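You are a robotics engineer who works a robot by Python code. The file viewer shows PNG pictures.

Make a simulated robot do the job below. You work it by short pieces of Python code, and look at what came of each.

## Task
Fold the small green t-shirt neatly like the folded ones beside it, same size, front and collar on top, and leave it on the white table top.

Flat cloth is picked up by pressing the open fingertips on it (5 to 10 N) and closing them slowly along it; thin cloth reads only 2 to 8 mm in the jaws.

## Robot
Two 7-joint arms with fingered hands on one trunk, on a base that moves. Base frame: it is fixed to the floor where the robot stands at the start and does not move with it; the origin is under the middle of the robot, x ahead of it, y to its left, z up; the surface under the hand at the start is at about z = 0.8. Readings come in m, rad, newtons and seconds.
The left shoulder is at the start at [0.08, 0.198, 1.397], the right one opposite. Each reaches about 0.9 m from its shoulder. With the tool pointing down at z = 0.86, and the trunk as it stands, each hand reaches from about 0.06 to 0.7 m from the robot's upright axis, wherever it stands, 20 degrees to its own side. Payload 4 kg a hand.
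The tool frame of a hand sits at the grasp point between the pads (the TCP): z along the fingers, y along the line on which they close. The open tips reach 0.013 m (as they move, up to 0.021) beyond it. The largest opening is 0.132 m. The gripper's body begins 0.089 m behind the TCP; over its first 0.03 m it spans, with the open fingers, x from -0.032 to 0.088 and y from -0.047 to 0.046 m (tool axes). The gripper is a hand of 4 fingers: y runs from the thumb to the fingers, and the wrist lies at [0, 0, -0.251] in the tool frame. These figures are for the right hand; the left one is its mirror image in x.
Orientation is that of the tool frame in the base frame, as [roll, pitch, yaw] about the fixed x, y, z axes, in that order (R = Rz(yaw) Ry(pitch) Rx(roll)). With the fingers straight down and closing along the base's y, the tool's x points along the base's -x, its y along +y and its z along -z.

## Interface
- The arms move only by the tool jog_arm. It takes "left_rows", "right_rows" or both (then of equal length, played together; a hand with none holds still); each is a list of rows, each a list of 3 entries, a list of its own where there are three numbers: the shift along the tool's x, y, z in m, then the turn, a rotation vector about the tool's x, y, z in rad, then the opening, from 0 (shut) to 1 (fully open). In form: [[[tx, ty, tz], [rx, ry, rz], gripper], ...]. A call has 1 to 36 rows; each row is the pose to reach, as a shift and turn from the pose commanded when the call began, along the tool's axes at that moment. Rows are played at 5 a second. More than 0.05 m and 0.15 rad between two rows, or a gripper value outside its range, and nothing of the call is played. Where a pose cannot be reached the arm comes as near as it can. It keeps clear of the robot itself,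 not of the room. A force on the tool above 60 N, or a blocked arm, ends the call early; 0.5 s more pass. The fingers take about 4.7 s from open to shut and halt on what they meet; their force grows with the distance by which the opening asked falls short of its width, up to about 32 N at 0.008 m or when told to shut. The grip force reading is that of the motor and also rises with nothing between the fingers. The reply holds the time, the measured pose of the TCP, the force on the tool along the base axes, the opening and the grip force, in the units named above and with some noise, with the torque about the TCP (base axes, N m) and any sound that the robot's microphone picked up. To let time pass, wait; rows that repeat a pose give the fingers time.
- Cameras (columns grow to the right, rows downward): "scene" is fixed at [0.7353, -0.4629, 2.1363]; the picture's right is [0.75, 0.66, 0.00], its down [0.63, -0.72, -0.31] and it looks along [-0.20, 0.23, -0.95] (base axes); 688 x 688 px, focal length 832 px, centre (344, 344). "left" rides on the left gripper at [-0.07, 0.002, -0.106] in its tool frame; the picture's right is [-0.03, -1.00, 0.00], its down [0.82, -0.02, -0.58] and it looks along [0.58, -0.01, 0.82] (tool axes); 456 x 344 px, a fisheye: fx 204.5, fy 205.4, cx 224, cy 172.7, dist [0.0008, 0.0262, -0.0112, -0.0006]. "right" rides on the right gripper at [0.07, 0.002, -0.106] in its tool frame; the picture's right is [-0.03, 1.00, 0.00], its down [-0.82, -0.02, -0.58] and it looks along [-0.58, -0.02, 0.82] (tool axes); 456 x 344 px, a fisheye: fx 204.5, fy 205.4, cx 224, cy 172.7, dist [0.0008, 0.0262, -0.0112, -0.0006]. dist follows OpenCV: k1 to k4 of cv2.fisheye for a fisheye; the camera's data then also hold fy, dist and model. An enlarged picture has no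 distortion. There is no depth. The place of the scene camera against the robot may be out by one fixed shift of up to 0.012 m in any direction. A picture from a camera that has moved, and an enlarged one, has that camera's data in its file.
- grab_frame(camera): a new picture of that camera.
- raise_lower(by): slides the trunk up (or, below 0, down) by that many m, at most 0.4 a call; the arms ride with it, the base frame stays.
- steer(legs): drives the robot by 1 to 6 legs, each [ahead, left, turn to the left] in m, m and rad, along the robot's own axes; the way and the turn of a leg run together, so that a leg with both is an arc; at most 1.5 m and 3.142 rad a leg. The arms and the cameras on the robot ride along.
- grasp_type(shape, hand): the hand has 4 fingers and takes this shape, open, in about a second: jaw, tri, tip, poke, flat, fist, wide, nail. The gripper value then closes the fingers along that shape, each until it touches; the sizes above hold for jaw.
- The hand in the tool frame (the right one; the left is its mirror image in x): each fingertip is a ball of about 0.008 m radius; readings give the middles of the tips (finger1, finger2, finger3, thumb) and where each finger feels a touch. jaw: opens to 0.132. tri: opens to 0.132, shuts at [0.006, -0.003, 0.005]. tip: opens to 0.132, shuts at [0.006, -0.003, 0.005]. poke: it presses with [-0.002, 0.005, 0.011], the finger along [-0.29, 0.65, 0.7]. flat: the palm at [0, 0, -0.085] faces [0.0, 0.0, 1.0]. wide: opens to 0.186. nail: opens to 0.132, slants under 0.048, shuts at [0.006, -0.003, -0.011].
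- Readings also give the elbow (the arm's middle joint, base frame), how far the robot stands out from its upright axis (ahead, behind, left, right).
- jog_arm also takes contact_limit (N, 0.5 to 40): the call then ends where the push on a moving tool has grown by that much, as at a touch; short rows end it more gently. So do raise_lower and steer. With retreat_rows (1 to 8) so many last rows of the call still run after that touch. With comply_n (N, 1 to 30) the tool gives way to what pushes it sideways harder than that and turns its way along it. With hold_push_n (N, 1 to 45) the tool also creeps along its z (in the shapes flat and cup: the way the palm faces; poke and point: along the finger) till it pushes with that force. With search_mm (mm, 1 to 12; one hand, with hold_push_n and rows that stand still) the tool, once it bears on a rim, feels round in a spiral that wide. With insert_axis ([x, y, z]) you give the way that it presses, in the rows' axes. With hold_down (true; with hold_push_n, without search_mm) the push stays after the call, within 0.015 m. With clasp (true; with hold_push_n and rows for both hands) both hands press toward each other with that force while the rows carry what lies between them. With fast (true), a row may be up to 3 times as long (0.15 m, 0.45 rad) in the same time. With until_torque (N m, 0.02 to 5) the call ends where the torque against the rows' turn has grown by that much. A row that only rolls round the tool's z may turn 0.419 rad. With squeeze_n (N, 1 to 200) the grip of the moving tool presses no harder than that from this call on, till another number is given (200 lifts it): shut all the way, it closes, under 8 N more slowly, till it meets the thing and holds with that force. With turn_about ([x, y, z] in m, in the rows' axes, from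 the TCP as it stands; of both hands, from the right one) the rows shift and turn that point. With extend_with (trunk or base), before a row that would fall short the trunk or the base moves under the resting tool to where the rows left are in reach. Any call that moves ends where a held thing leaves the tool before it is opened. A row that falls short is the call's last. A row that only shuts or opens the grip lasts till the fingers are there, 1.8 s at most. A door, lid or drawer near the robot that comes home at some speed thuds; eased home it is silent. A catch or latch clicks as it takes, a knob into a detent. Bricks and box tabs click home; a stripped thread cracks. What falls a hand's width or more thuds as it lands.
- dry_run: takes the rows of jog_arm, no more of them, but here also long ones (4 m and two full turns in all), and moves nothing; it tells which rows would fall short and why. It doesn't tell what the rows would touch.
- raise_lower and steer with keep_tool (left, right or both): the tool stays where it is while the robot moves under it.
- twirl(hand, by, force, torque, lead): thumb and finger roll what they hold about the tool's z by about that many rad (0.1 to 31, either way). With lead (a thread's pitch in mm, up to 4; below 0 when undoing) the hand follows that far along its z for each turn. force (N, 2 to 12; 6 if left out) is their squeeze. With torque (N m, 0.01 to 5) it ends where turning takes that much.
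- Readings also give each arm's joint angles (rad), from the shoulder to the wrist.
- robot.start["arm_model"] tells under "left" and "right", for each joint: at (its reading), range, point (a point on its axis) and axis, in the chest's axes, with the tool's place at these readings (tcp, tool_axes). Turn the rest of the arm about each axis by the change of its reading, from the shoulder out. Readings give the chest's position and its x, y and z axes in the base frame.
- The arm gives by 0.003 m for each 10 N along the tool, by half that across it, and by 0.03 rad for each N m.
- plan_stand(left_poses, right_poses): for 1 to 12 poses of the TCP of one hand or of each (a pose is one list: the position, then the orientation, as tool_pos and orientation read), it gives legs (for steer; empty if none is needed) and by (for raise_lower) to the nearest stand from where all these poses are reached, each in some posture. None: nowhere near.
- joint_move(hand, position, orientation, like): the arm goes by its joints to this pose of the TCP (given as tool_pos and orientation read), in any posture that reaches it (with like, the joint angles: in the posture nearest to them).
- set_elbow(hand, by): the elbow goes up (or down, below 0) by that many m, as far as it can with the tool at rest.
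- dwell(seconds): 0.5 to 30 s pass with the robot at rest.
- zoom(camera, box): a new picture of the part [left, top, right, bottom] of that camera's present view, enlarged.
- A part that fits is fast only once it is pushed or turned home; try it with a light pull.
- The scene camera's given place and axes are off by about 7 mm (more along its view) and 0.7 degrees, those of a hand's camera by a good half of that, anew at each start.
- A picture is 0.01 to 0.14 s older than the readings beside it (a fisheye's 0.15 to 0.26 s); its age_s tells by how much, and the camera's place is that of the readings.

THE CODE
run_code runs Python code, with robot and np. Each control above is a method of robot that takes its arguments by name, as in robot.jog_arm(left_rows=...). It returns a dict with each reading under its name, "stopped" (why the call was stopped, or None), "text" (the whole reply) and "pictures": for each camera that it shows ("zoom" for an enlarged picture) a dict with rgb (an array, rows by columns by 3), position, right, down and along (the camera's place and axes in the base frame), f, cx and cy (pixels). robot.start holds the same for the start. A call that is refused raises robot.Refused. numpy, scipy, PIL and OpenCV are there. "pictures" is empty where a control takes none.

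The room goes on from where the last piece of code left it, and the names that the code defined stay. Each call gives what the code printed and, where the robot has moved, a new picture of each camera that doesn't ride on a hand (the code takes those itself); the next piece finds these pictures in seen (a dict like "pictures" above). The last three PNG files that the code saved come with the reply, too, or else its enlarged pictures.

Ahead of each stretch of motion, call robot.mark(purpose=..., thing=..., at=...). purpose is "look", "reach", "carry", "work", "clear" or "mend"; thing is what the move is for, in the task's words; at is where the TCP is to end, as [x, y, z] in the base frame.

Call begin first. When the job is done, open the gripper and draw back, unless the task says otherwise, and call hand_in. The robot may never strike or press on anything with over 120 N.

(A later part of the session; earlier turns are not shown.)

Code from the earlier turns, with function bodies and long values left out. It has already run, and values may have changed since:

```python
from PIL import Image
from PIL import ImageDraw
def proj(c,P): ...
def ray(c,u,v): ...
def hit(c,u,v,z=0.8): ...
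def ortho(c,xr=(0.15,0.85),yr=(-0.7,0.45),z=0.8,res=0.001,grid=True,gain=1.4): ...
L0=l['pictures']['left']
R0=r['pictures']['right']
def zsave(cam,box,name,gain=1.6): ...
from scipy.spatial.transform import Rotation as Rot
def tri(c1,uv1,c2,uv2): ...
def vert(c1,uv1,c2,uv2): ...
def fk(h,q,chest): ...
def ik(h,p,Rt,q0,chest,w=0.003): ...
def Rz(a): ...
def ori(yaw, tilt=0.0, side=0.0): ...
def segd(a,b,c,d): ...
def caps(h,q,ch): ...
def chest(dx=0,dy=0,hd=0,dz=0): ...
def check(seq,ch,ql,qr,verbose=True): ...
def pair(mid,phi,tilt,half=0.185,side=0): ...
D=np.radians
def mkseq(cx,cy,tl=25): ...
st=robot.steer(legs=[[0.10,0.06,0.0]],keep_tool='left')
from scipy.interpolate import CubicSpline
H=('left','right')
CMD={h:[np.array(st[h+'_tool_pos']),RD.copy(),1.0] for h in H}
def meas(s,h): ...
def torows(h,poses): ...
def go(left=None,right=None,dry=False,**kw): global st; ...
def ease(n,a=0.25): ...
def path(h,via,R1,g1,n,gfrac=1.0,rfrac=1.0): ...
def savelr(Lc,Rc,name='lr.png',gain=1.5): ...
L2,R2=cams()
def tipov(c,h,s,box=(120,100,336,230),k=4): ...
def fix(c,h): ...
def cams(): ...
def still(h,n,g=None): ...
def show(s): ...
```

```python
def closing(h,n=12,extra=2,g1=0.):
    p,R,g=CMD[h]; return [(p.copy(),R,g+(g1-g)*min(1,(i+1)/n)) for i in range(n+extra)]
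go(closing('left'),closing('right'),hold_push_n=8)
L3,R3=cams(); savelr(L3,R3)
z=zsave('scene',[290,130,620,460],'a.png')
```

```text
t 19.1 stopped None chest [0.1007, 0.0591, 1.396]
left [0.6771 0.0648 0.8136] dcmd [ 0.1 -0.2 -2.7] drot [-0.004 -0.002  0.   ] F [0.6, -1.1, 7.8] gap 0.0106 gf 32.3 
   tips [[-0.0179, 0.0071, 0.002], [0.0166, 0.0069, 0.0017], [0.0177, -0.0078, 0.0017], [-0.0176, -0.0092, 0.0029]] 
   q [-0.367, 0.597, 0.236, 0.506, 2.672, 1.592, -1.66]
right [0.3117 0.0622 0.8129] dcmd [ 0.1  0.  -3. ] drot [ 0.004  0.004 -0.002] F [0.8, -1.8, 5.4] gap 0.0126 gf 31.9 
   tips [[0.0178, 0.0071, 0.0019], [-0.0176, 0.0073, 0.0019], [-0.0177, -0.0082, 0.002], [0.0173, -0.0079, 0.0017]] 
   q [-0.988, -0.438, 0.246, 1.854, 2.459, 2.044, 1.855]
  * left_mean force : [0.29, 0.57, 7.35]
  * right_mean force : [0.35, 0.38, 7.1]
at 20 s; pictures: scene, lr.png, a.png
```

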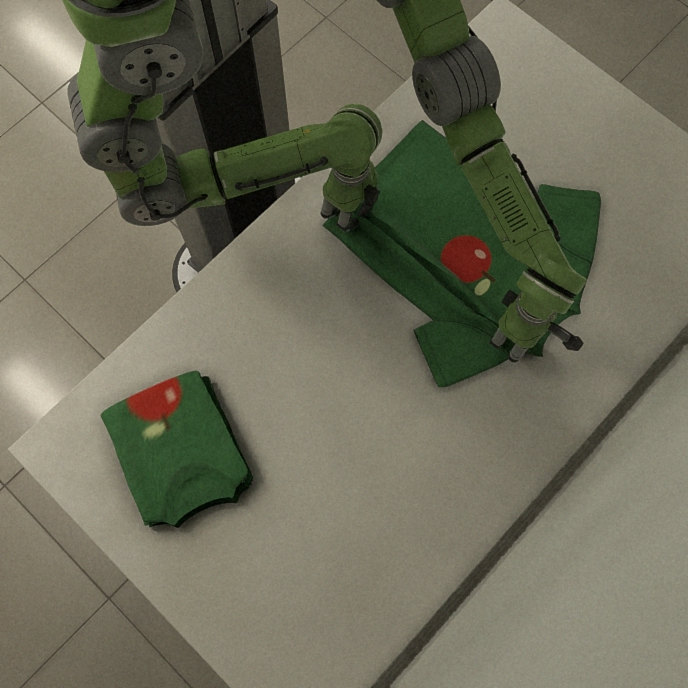

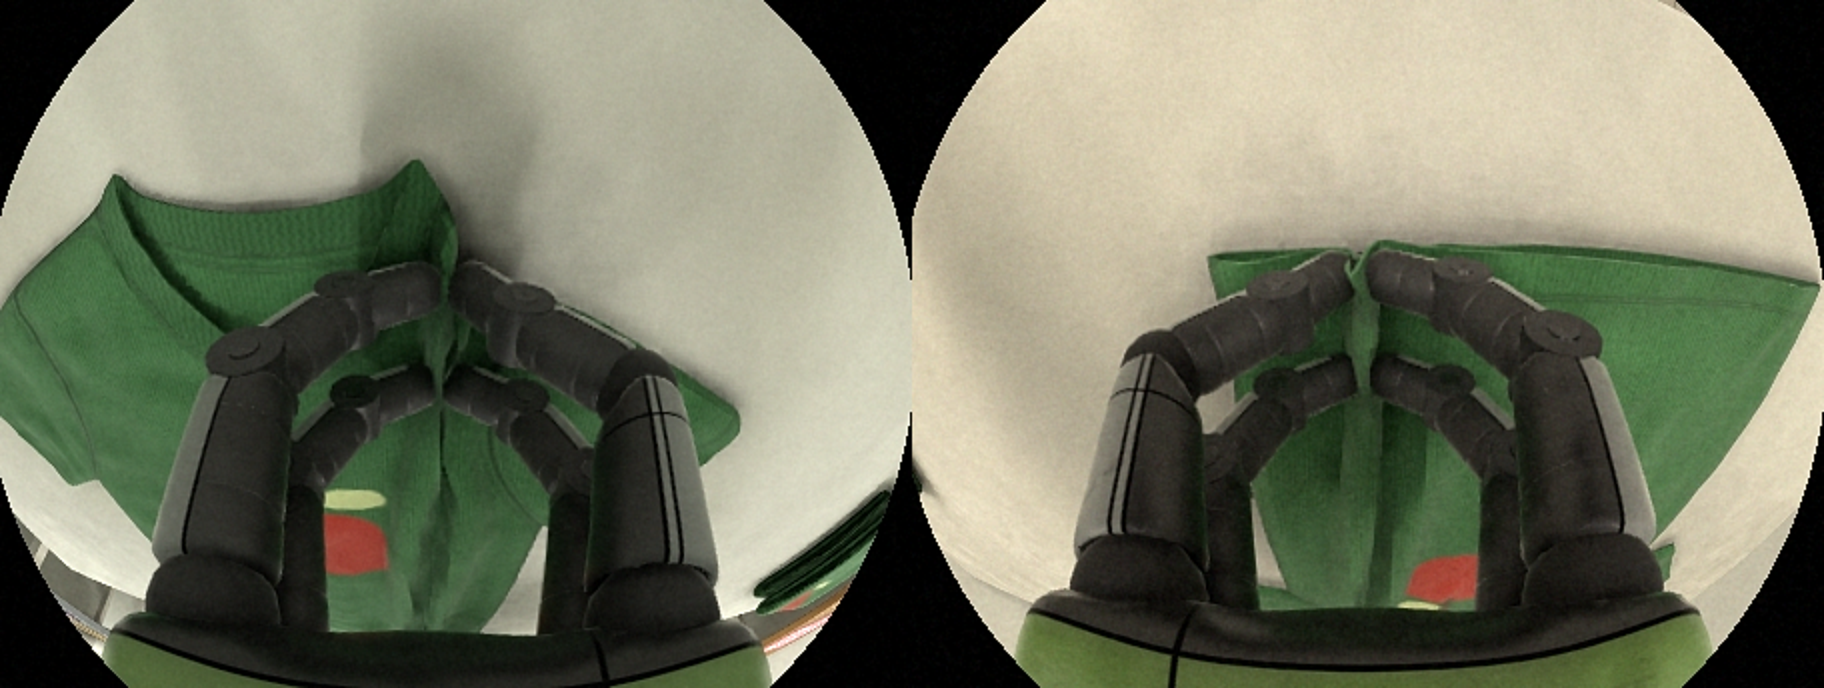

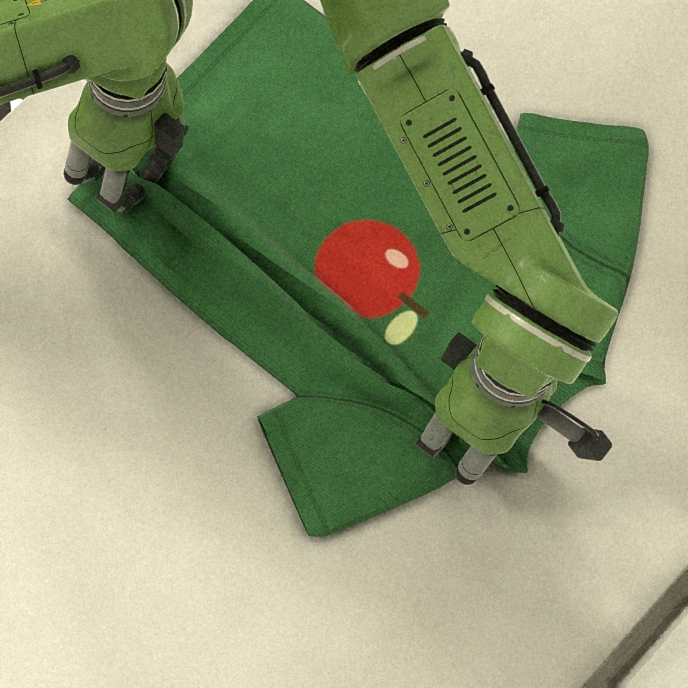

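```python
mid0=(CMD['left'][0]+CMD['right'][0])/2; dv=CMD['left'][0]-CMD['right'][0]; half=np.linalg.norm(dv)/2; ph0=np.arctan2(dv[1],dv[0]); print(mid0,half,np.degrees(ph0))
def pairpath(keys,n,a=0.25,g=0.):
    K=np.array(keys,float)  # x,y,z,phi,tilt,half
    d=np.r_[0,np.cumsum(np.linalg.norm(np.diff(K[:,:3],axis=0),axis=1)+0.12*np.abs(np.diff(K[:,3]))+1e-9)]; d/=d[-1]
    cs=CubicSpline(d,K,bc_type='natural'); Lp=[];Rp=[]
    for s in ease(n,a):
        k=cs(s); l_,r_=pair(k[:3],k[3],k[4],k[5]); Lp.append((*l_,g)); Rp.append((*r_,g))
    return Lp,Rp
k0=[*mid0,ph0,0,half]; k1=[0.497,0.068,0.925,D(4),0,half+0.001]
keysB=[k1,[0.54,0.07,1.04,D(28),D(8),half+.001],[0.635,0.07,1.135,D(62),D(19),half+.001],[0.755,0.07,1.185,D(90),D(25),half+.001]]
A=pairpath([k0,k1],8); B=pairpath(keysB,26)
d=go(A[0]+B[0],A[1]+B[1],dry=True)
if 'every row is in reach' in d['text']:
    robot.mark(purpose='work',thing='small green t-shirt: lift by the fold line to turn it over',at=[0.755,0.253,1.185])
    go(*A)
    L4,R4=cams(); savelr(L4,R4); z=zsave('scene',[290,100,650,460],'a.png')
```

```text
[0.4944  0.0635  0.81325] 0.1827049602501257 0.4076806587302606
every row is in reach
left fingertips at the last pose, as now bent (base frame): [[0.749, 0.272, 1.177], [0.749, 0.236, 1.177], [0.762, 0.236, 1.184], [0.764, 0.272, 1.183]]
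right fingertips at the last pose, as now bent (base frame): [[0.749, -0.133, 1.177], [0.749, -0.097, 1.176], [0.763, -0.097, 1.183], [0.763, -0.133, 1.183]]
t 22.1 stopped None chest [0.1023, 0.0594, 1.3959]
left [0.6793 0.0815 0.9228] dcmd [-1.   0.7 -2.2] drot [-0.001 -0.002 -0.   ] F [0.3, 0.1, -1.0] gap 0.0106 gf 31.7 
   tips [[-0.0179, 0.0071, 0.002], [0.0166, 0.0069, 0.0017], [0.0177, -0.0078, 0.0017], [-0.0176, -0.0092, 0.0029]] 
   q [-0.339, 0.358, 0.644, 0.675, 2.447, 2.061, -1.859]
right [0.3144 0.0547 0.922 ] dcmd [ 0.7 -0.5 -3. ] drot [ 0.006  0.    -0.   ] F [1.1, 0.4, -0.5] gap 0.0126 gf 32.5 
   tips [[0.0178, 0.0071, 0.0019], [-0.0176, 0.0073, 0.0019], [-0.0177, -0.0082, 0.002], [0.0173, -0.0079, 0.0017]] 
   q [-0.965, -0.599, 0.579, 1.988, 2.096, 2.58, 1.417]
at 23 s; pictures: scene, lr.png, a.png
```

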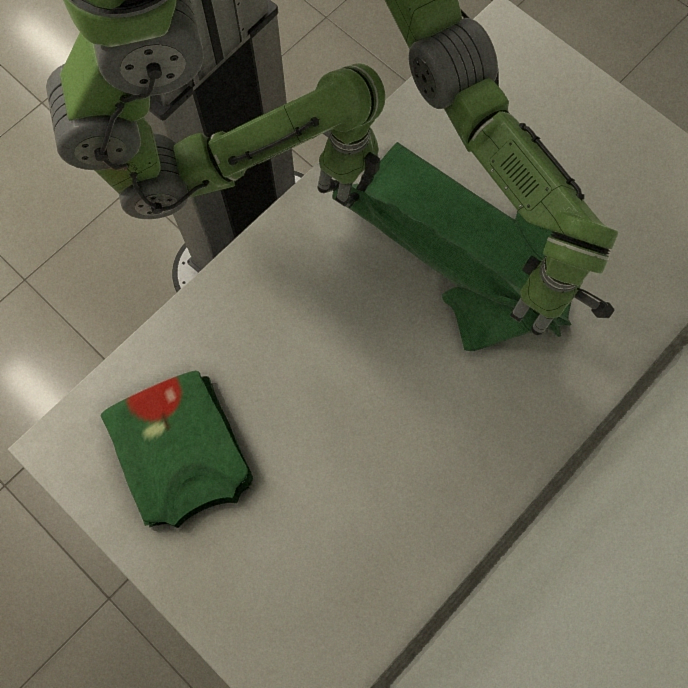

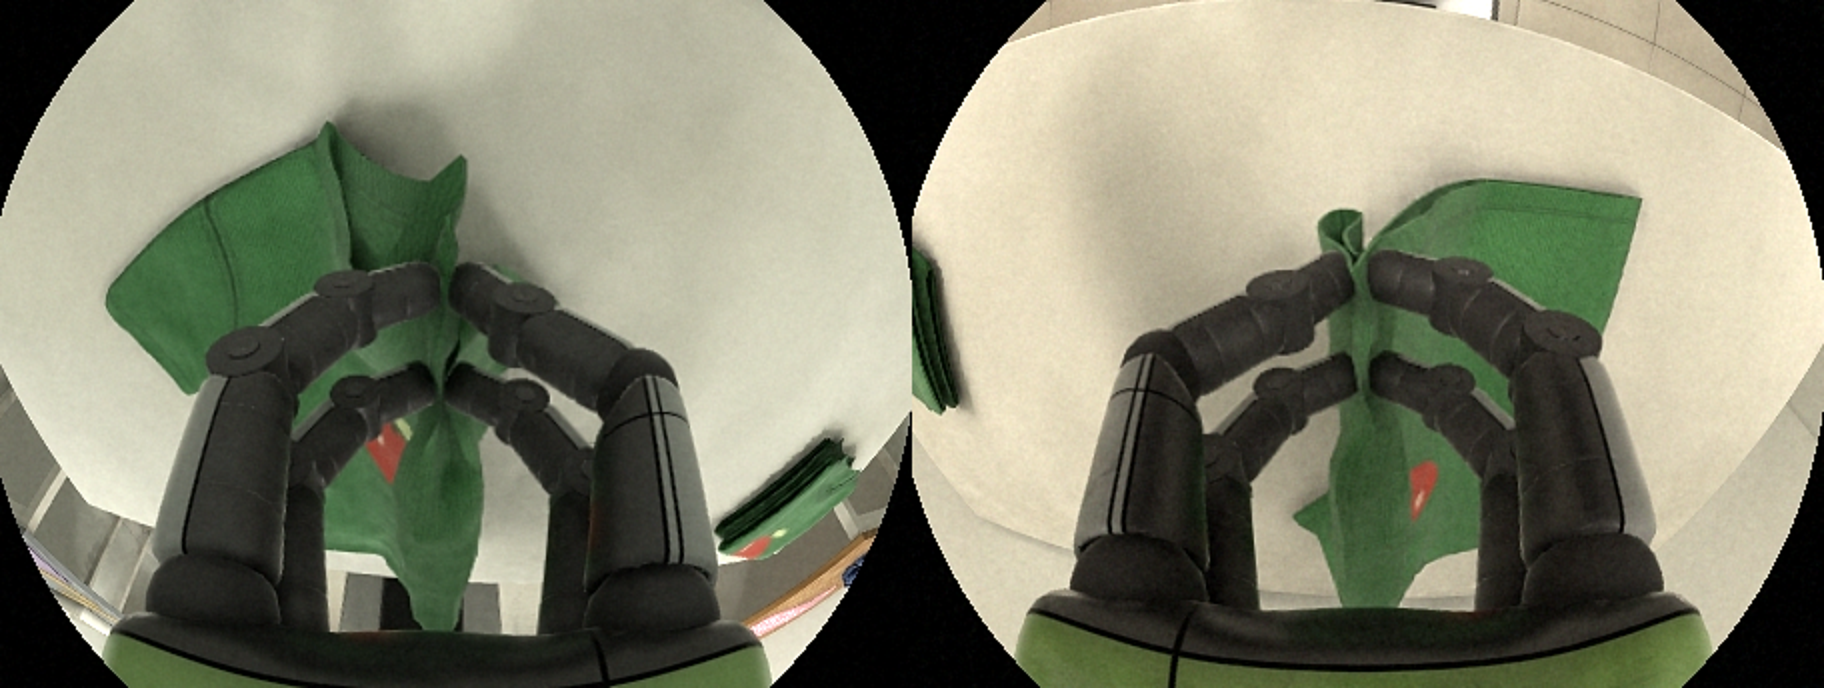

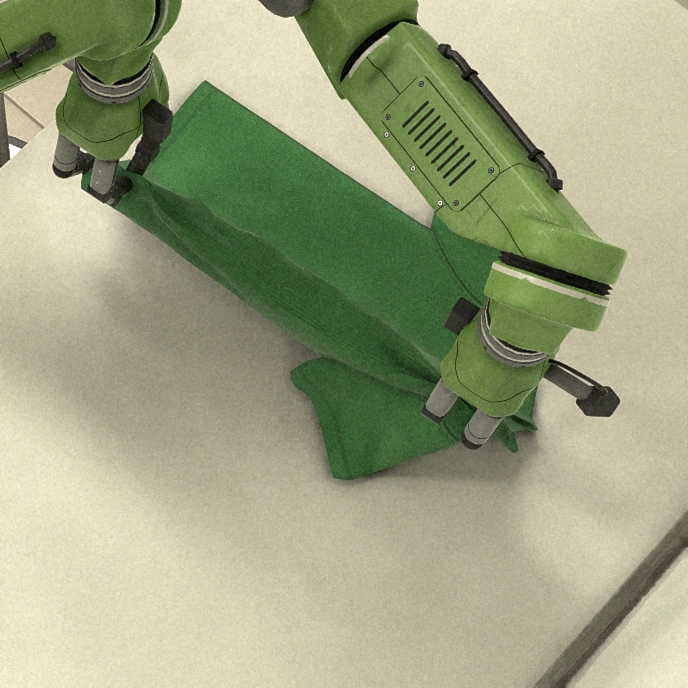

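```python
go(*B)
L5,R5=cams(); savelr(L5,R5); z=zsave('scene',[328,100,688,460],'a.png')
```

```text
t 28.2 stopped None chest [0.104, 0.0599, 1.3961]
left [0.7549 0.2546 1.1824] dcmd [-0.1  0.9 -2.6] drot [ 0.     0.002 -0.002] F [2.0, 0.8, -0.9] gap 0.0103 gf 32.1 
   tips [[-0.0178, 0.0054, 0.0013], [0.0166, 0.0069, 0.0017], [0.0177, -0.0078, 0.0017], [-0.0176, -0.0092, 0.0029]] 
   q [-0.005, 0.312, 0.97, 1.068, 2.178, 2.47, -0.958]
right [ 0.7556 -0.1145  1.1813] dcmd [ 0.6 -0.8 -3.7] drot [ 0.     0.006 -0.002] F [0.7, 1.3, 0.5] gap 0.0122 gf 32.1 
   tips [[0.0187, 0.0059, 0.0022], [-0.0176, 0.0069, 0.0021], [-0.0177, -0.0082, 0.002], [0.0189, -0.0085, 0.0029]] 
   q [-0.051, 0.243, 1.159, 0.878, 2.253, 2.339, -0.827]
at 29 s; pictures: scene, lr.png, a.png
```

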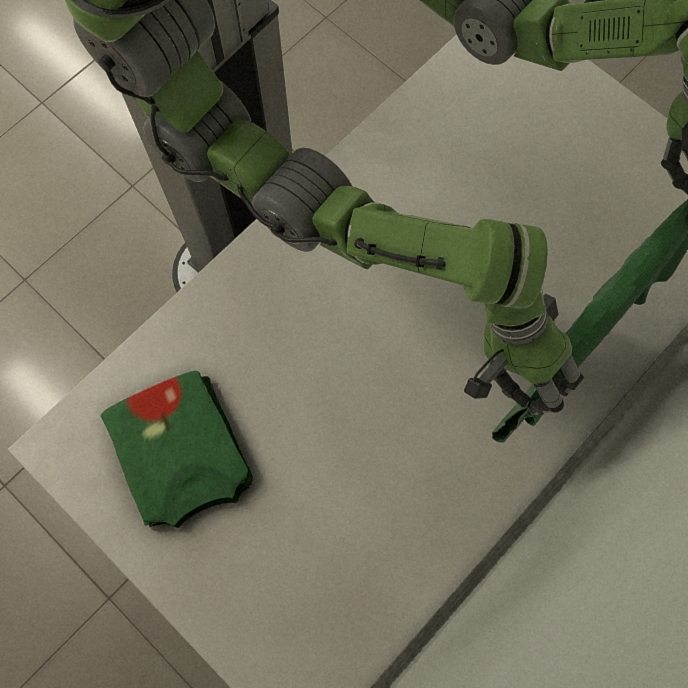

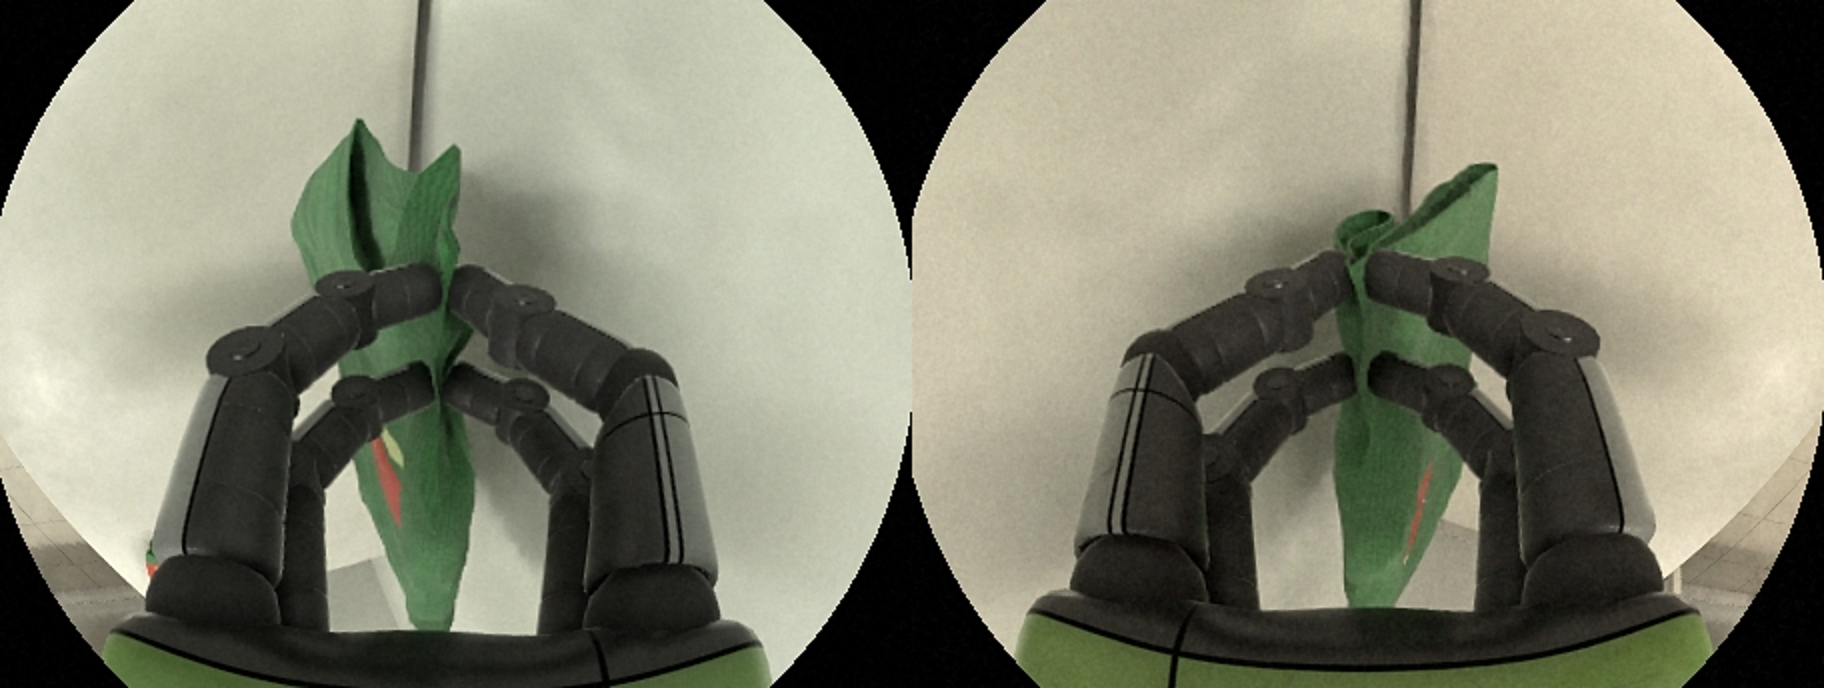

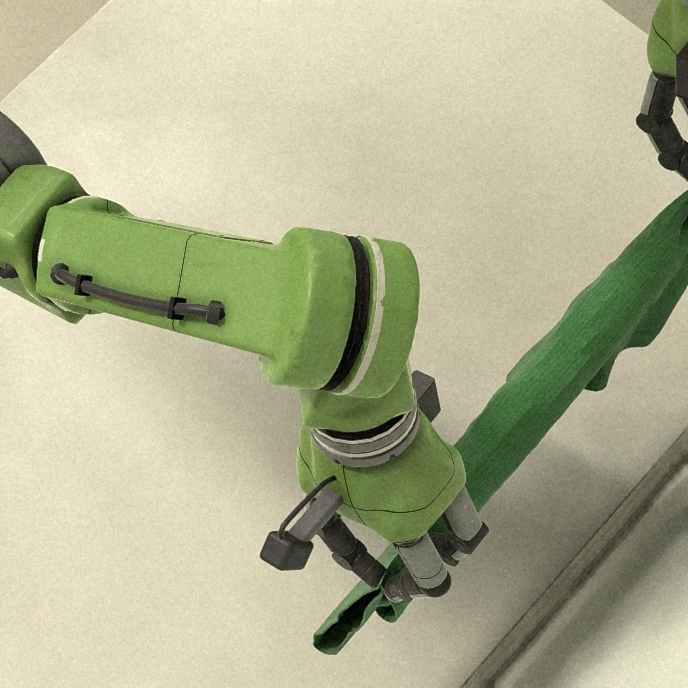

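```python
hf=half+0.001
keysC=[keysB[-1],[0.705,0.07,1.135,D(90),D(26),hf],[0.56,0.07,0.995,D(90),D(28),hf],[0.43,0.07,0.865,D(90),D(30),hf],[0.375,0.07,0.825,D(90),D(30),hf]]
C=pairpath(keysC,28,a=0.18)
d=go(*C,dry=True)
if 'every row is in reach' in d['text']:
    robot.mark(purpose='work',thing='small green t-shirt: lay it face down, first side folded',at=[0.375,0.253,0.825])
    go(*C)
    L6,R6=cams(); savelr(L6,R6); z=zsave('scene',[260,100,660,500],'a.png')
```

```text
every row is in reach
left fingertips at the last pose, as now bent (base frame): [[0.37, 0.273, 0.817], [0.37, 0.237, 0.817], [0.383, 0.237, 0.824], [0.384, 0.273, 0.824]]
right fingertips at the last pose, as now bent (base frame): [[0.371, -0.132, 0.817], [0.37, -0.096, 0.816], [0.383, -0.096, 0.824], [0.384, -0.133, 0.823]]
t 35.4 stopped None chest [0.0987, 0.0596, 1.3929]
left [0.3749 0.2548 0.8224] dcmd [-0.1  1.1 -2.6] drot [-0.002 -0.003 -0.003] F [2.5, 0.2, 1.8] gap 0.0103 gf 31.8 
   tips [[-0.0178, 0.0054, 0.0013], [0.0166, 0.0069, 0.0017], [0.0177, -0.0078, 0.0017], [-0.0176, -0.0092, 0.0029]] 
   q [-0.023, -0.949, 0.236, 2.053, 2.878, 0.949, -0.225]
right [ 0.3748 -0.1142  0.8212] dcmd [-0.2 -0.5 -3.8] drot [ 0.002 -0.003 -0.   ] F [2.2, 2.2, 0.2] gap 0.012 gf 32.1 
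   tips [[0.0187, 0.0059, 0.0022], [-0.0176, 0.0069, 0.0021], [-0.0177, -0.0082, 0.002], [0.0189, -0.0085, 0.0029]] 
   q [-0.326, -0.995, 0.34, 1.983, 2.665, 0.979, 0.169]
at 35 s; pictures: scene, lr.png, a.png
```

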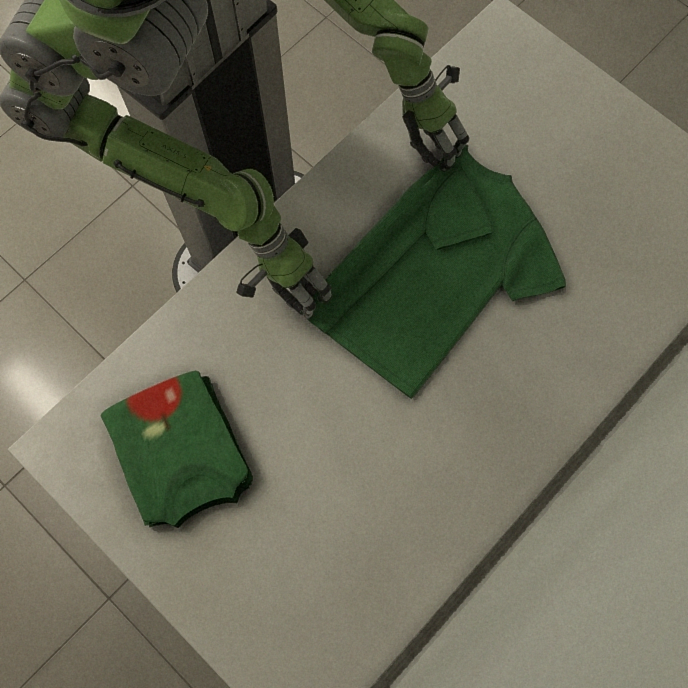

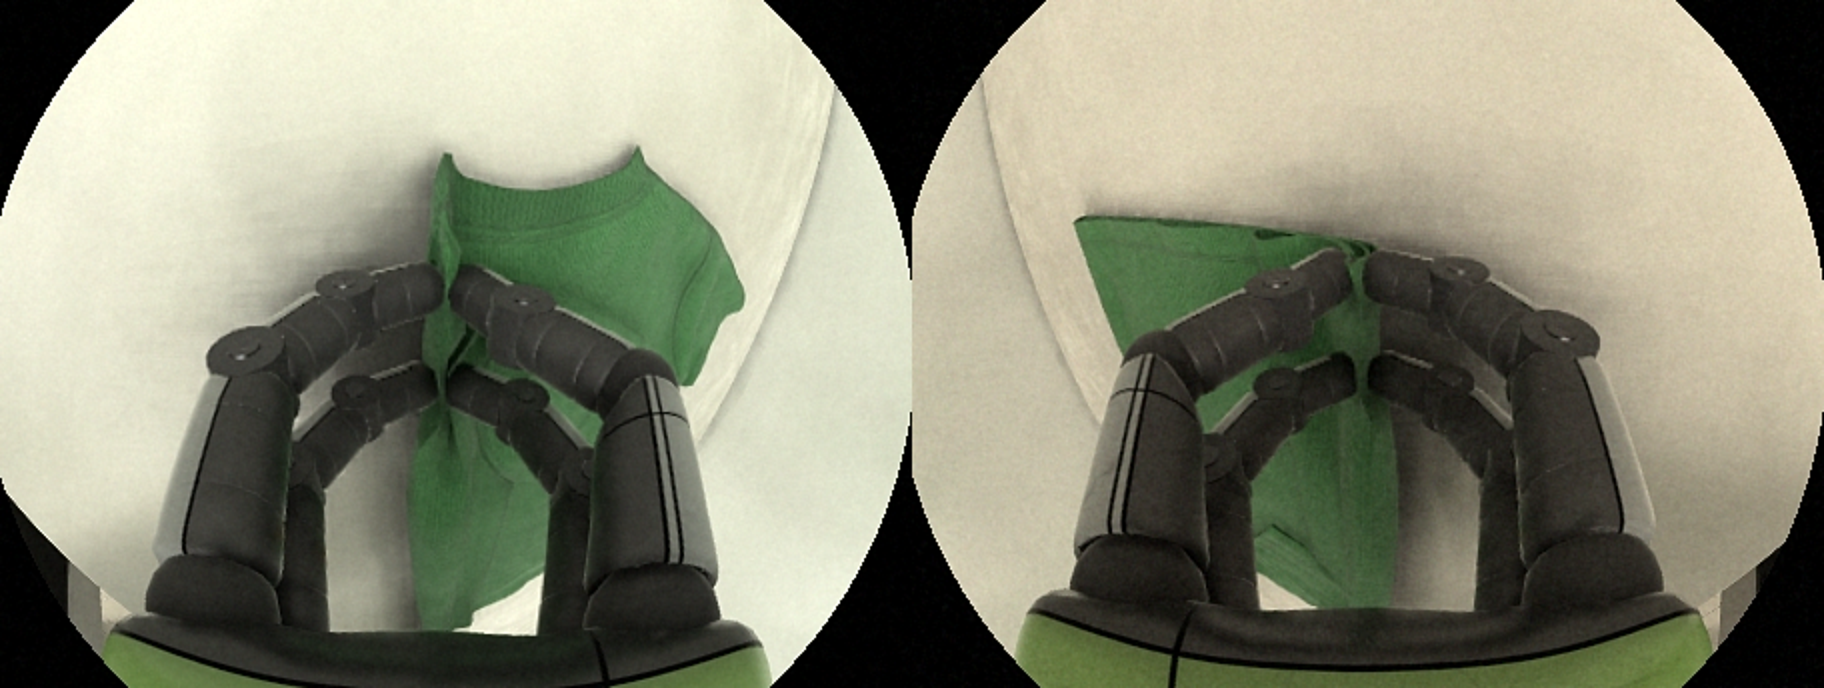

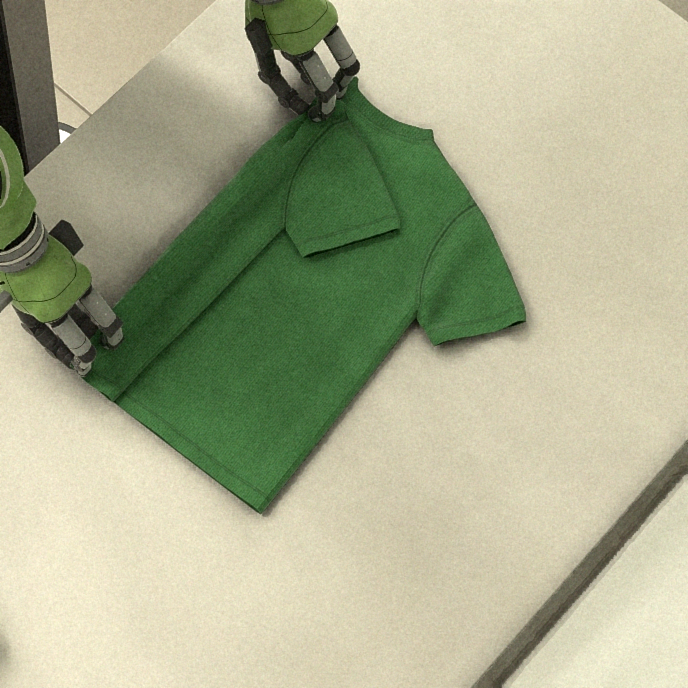

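```python
def release(h,g,n=4,dz=0.004):
    p,R,g0=CMD[h]; return [(p+np.array([0,0,dz*(i+1)/n]),R,g0+(g-g0)*(i+1)/n) for i in range(n)]
def chain(h,first,via,R1,g1,n,**kw):
    keep=CMD[h]; CMD[h]=list(first[-1]); r=first+path(h,via,R1,g1,n,**kw); CMD[h]=keep; return r
rows={}
for h in H:
    p=CMD[h][0]
    rows[h]=chain(h,release(h,0.27,7),[p+[-0.014,0,0.035],p+[0.0,0,0.09]],ori(D(90),D(10)),0.33,7)
d=go(rows['left'],rows['right'],dry=True)
robot.mark(purpose='clear',thing='small green t-shirt: let go of the first fold',at=(CMD['left'][0]+[0,0,0.09]).tolist())
go(rows['left'],rows['right'])
L7,R7=cams(); savelr(L7,R7); z=zsave('scene',[260,100,620,460],'a.png')
ortho(z,xr=(0.28,0.8),yr=(-0.25,0.38),res=0.0006,z=0.805).save('o1.png')
```

```text
every row is in reach
left fingertips at the last pose, as now bent (base frame): [[0.369, 0.273, 0.909], [0.368, 0.237, 0.909], [0.383, 0.237, 0.911], [0.384, 0.273, 0.91]]
right fingertips at the last pose, as now bent (base frame): [[0.369, -0.132, 0.909], [0.368, -0.096, 0.908], [0.383, -0.096, 0.911], [0.384, -0.133, 0.91]]
t 40.4 stopped None chest [0.0994, 0.0598, 1.3938]
left [0.3751 0.255  0.9111] dcmd [ 0.1  1.3 -3.9] drot [-0.    -0.005 -0.003] F [1.2, 0.3, 1.4] gap 0.0416 gf 0.2 
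   tips [[-0.0186, 0.0298, 0.0052], [0.0184, 0.0297, 0.005], [0.0181, -0.0288, 0.006], [-0.019, -0.0293, 0.0054]] 
   q [-0.014, -0.785, 0.377, 2.265, 2.44, 2.068, -0.689]
right [ 0.3757 -0.1139  0.9114] dcmd [ 0.7 -0.2 -3.6] drot [-0.002 -0.     0.002] F [0.8, 0.3, 0.9] gap 0.0416 gf 0.0 
   tips [[0.019, 0.0305, 0.005], [-0.0177, 0.0287, 0.0053], [-0.0189, -0.0286, 0.0055], [0.0192, -0.0288, 0.0058]] 
   q [-0.159, -0.829, 0.473, 2.203, 2.417, 2.063, -0.546]
at 40 s; pictures: scene, lr.png, a.png, o1.png
```

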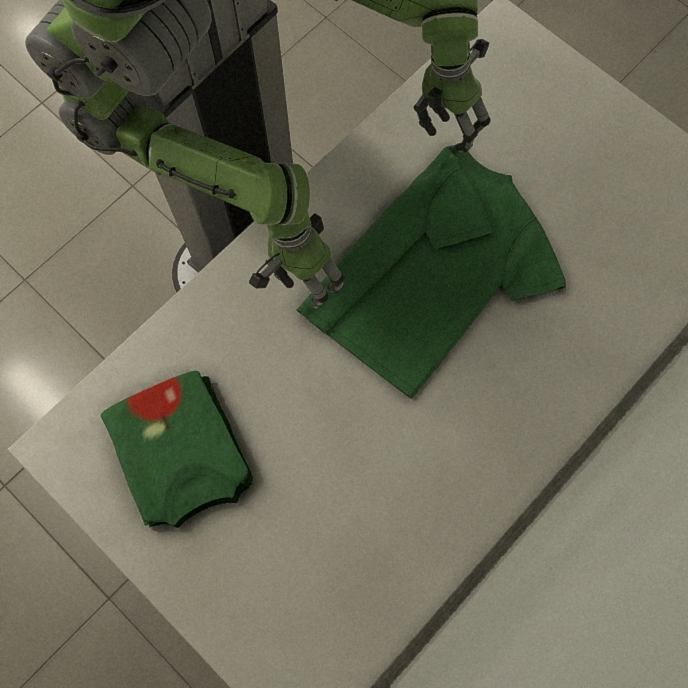

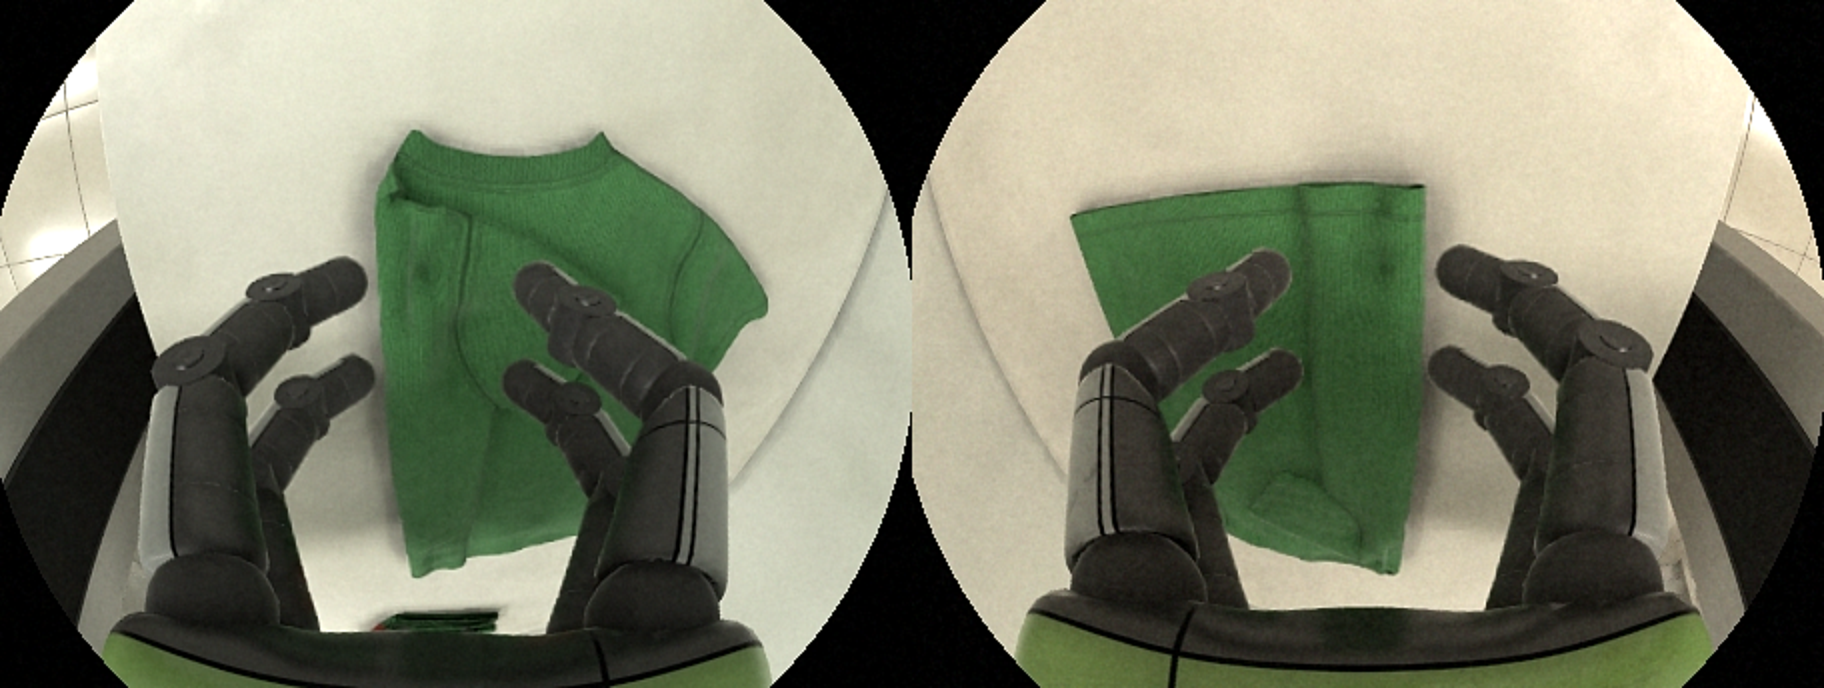

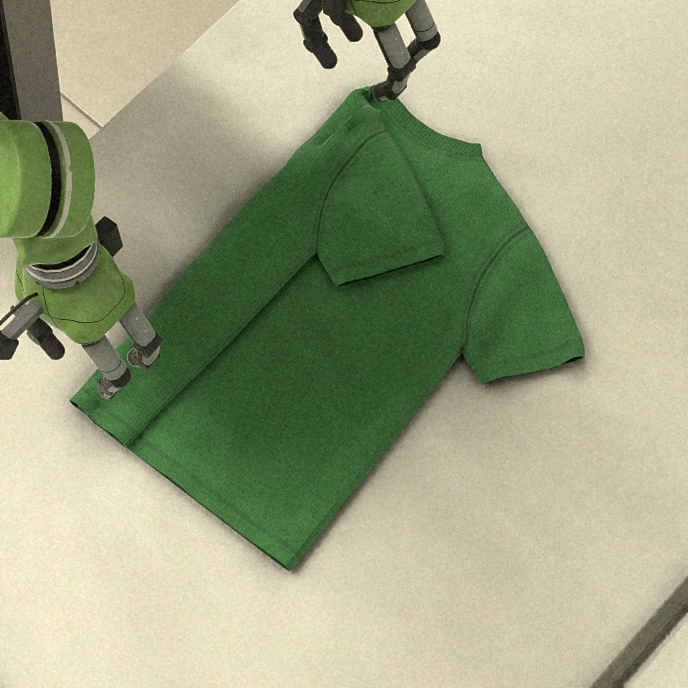

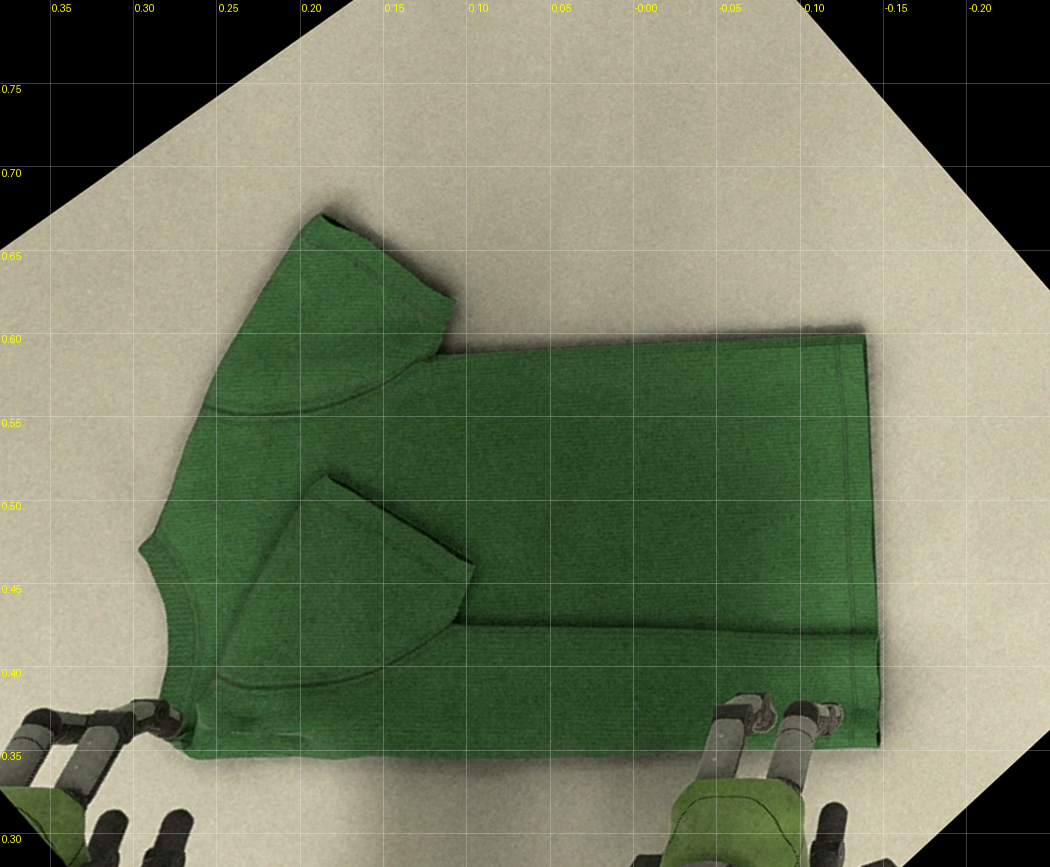

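```python
a=zsave('left',[160,50,280,170],'a.png',1.7)
i1=ortho(L7,xr=(0.3,0.72),yr=(-0.0,0.38),res=0.0006,z=0.807); i2=ortho(R7,xr=(0.3,0.72),yr=(-0.2,0.2),res=0.0006,z=0.807)
Image.fromarray(np.hstack([np.array(i1),np.array(i2)])).save('o2.png')
b=zsave('scene',[410,130,525,245],'b.png',2.0)
```

```text
at 40 s; pictures: a.png, o2.png, b.png
```

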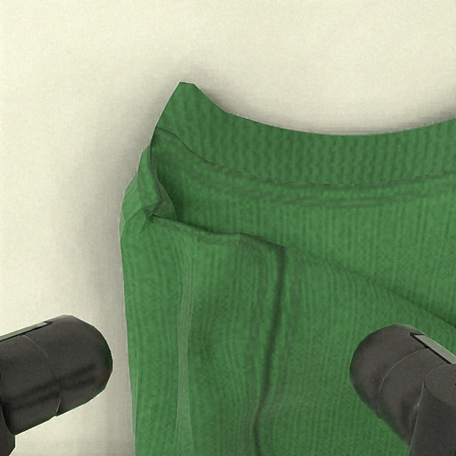

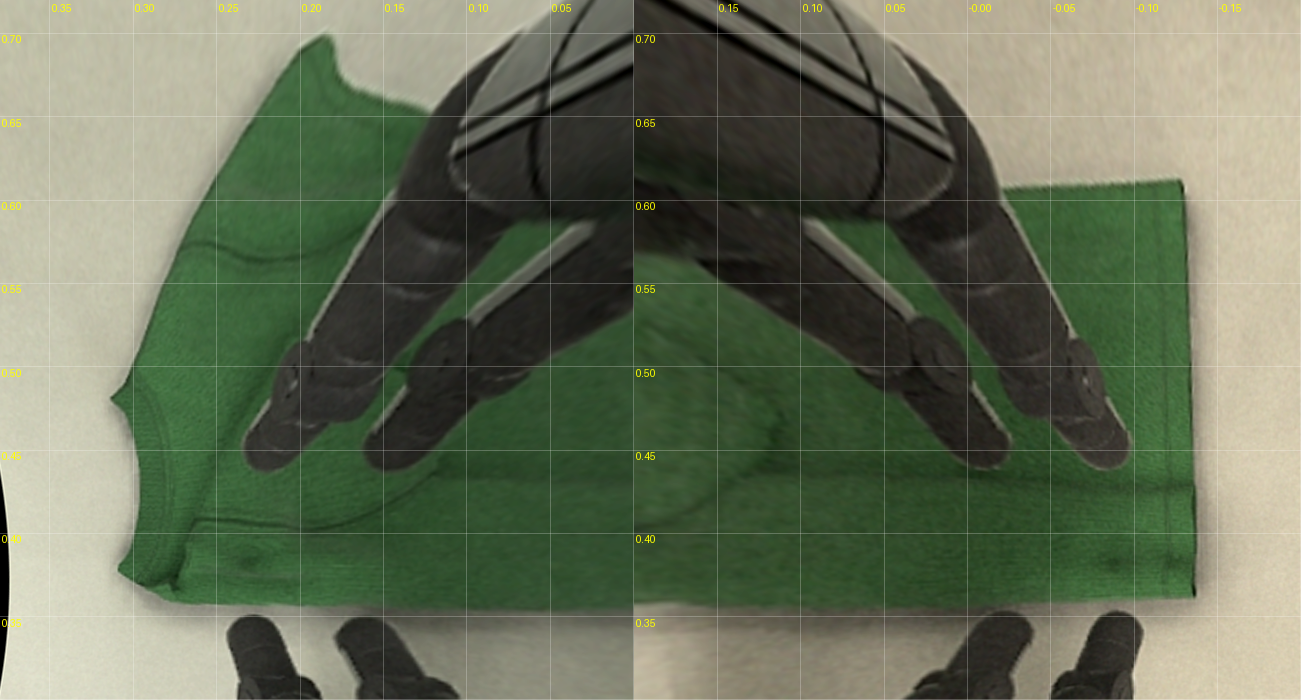

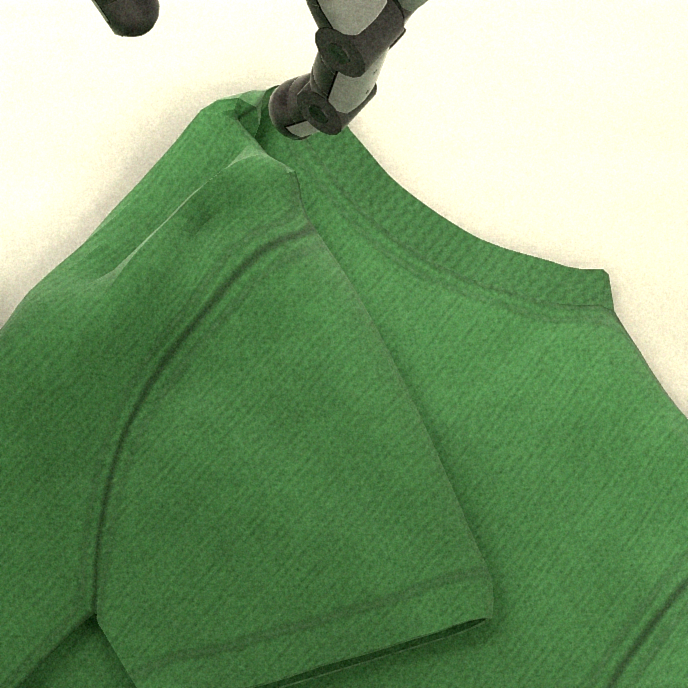

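```python
pl=path('left',[[0.52,0.22,0.905],[0.632,0.187,0.855]],ori(D(58)),0.29,11)
pr=path('right',[[0.49,-0.104,0.9],[0.58,-0.096,0.85]],ori(D(92)),0.29,11)
d=go(pl,pr,dry=True)
if 'every row is in reach' in d['text']:
    robot.mark(purpose='reach',thing='small green t-shirt: far sleeve and far hem corner',at=[0.634,0.186,0.816])
    go(pl,pr)
    L8,R8=cams(); savelr(L8,R8)
    i1=ortho(L8,xr=(0.48,0.75),yr=(0.05,0.33),res=0.0004,z=0.807); i2=ortho(R8,xr=(0.48,0.75),yr=(-0.2,0.08),res=0.0004,z=0.807)
    Image.fromarray(np.hstack([np.array(i1),np.array(i2)])).save('o2.png')
```

```text
every row is in reach
left fingertips at the last pose, as now bent (base frame): [[0.616, 0.219, 0.847], [0.597, 0.188, 0.847], [0.647, 0.157, 0.846], [0.666, 0.188, 0.846]]
right fingertips at the last pose, as now bent (base frame): [[0.551, -0.116, 0.842], [0.55, -0.08, 0.842], [0.608, -0.078, 0.841], [0.61, -0.115, 0.841]]
t 43.8 stopped None chest [0.1025, 0.0598, 1.3938]
left [0.6325 0.188  0.8514] dcmd [ 0.5  1.  -3.6] drot [ 0.001  0.001 -0.004] F [0.5, 0.8, 0.0] gap 0.038 gf 0.0 
   tips [[-0.0179, 0.0271, 0.0049], [0.0176, 0.0265, 0.0045], [0.0178, -0.0283, 0.005], [-0.0191, -0.027, 0.0056]] 
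   q [-0.152, 0.199, 0.33, 1.164, 2.429, 2.091, -1.121]
right [ 0.5804 -0.0972  0.8463] dcmd [ 0.4 -1.2 -3.7] drot [ 0.002 -0.002 -0.005] F [0.2, -0.1, -0.3] gap 0.038 gf 0.1 
   tips [[0.0185, 0.0272, 0.0054], [-0.0169, 0.0284, 0.0048], [-0.0182, -0.0284, 0.0062], [0.0189, -0.0275, 0.0067]] 
   q [-0.101, -0.031, 0.433, 1.33, 2.4, 2.145, -0.672]
at 44 s; pictures: scene, lr.png, o2.png
```

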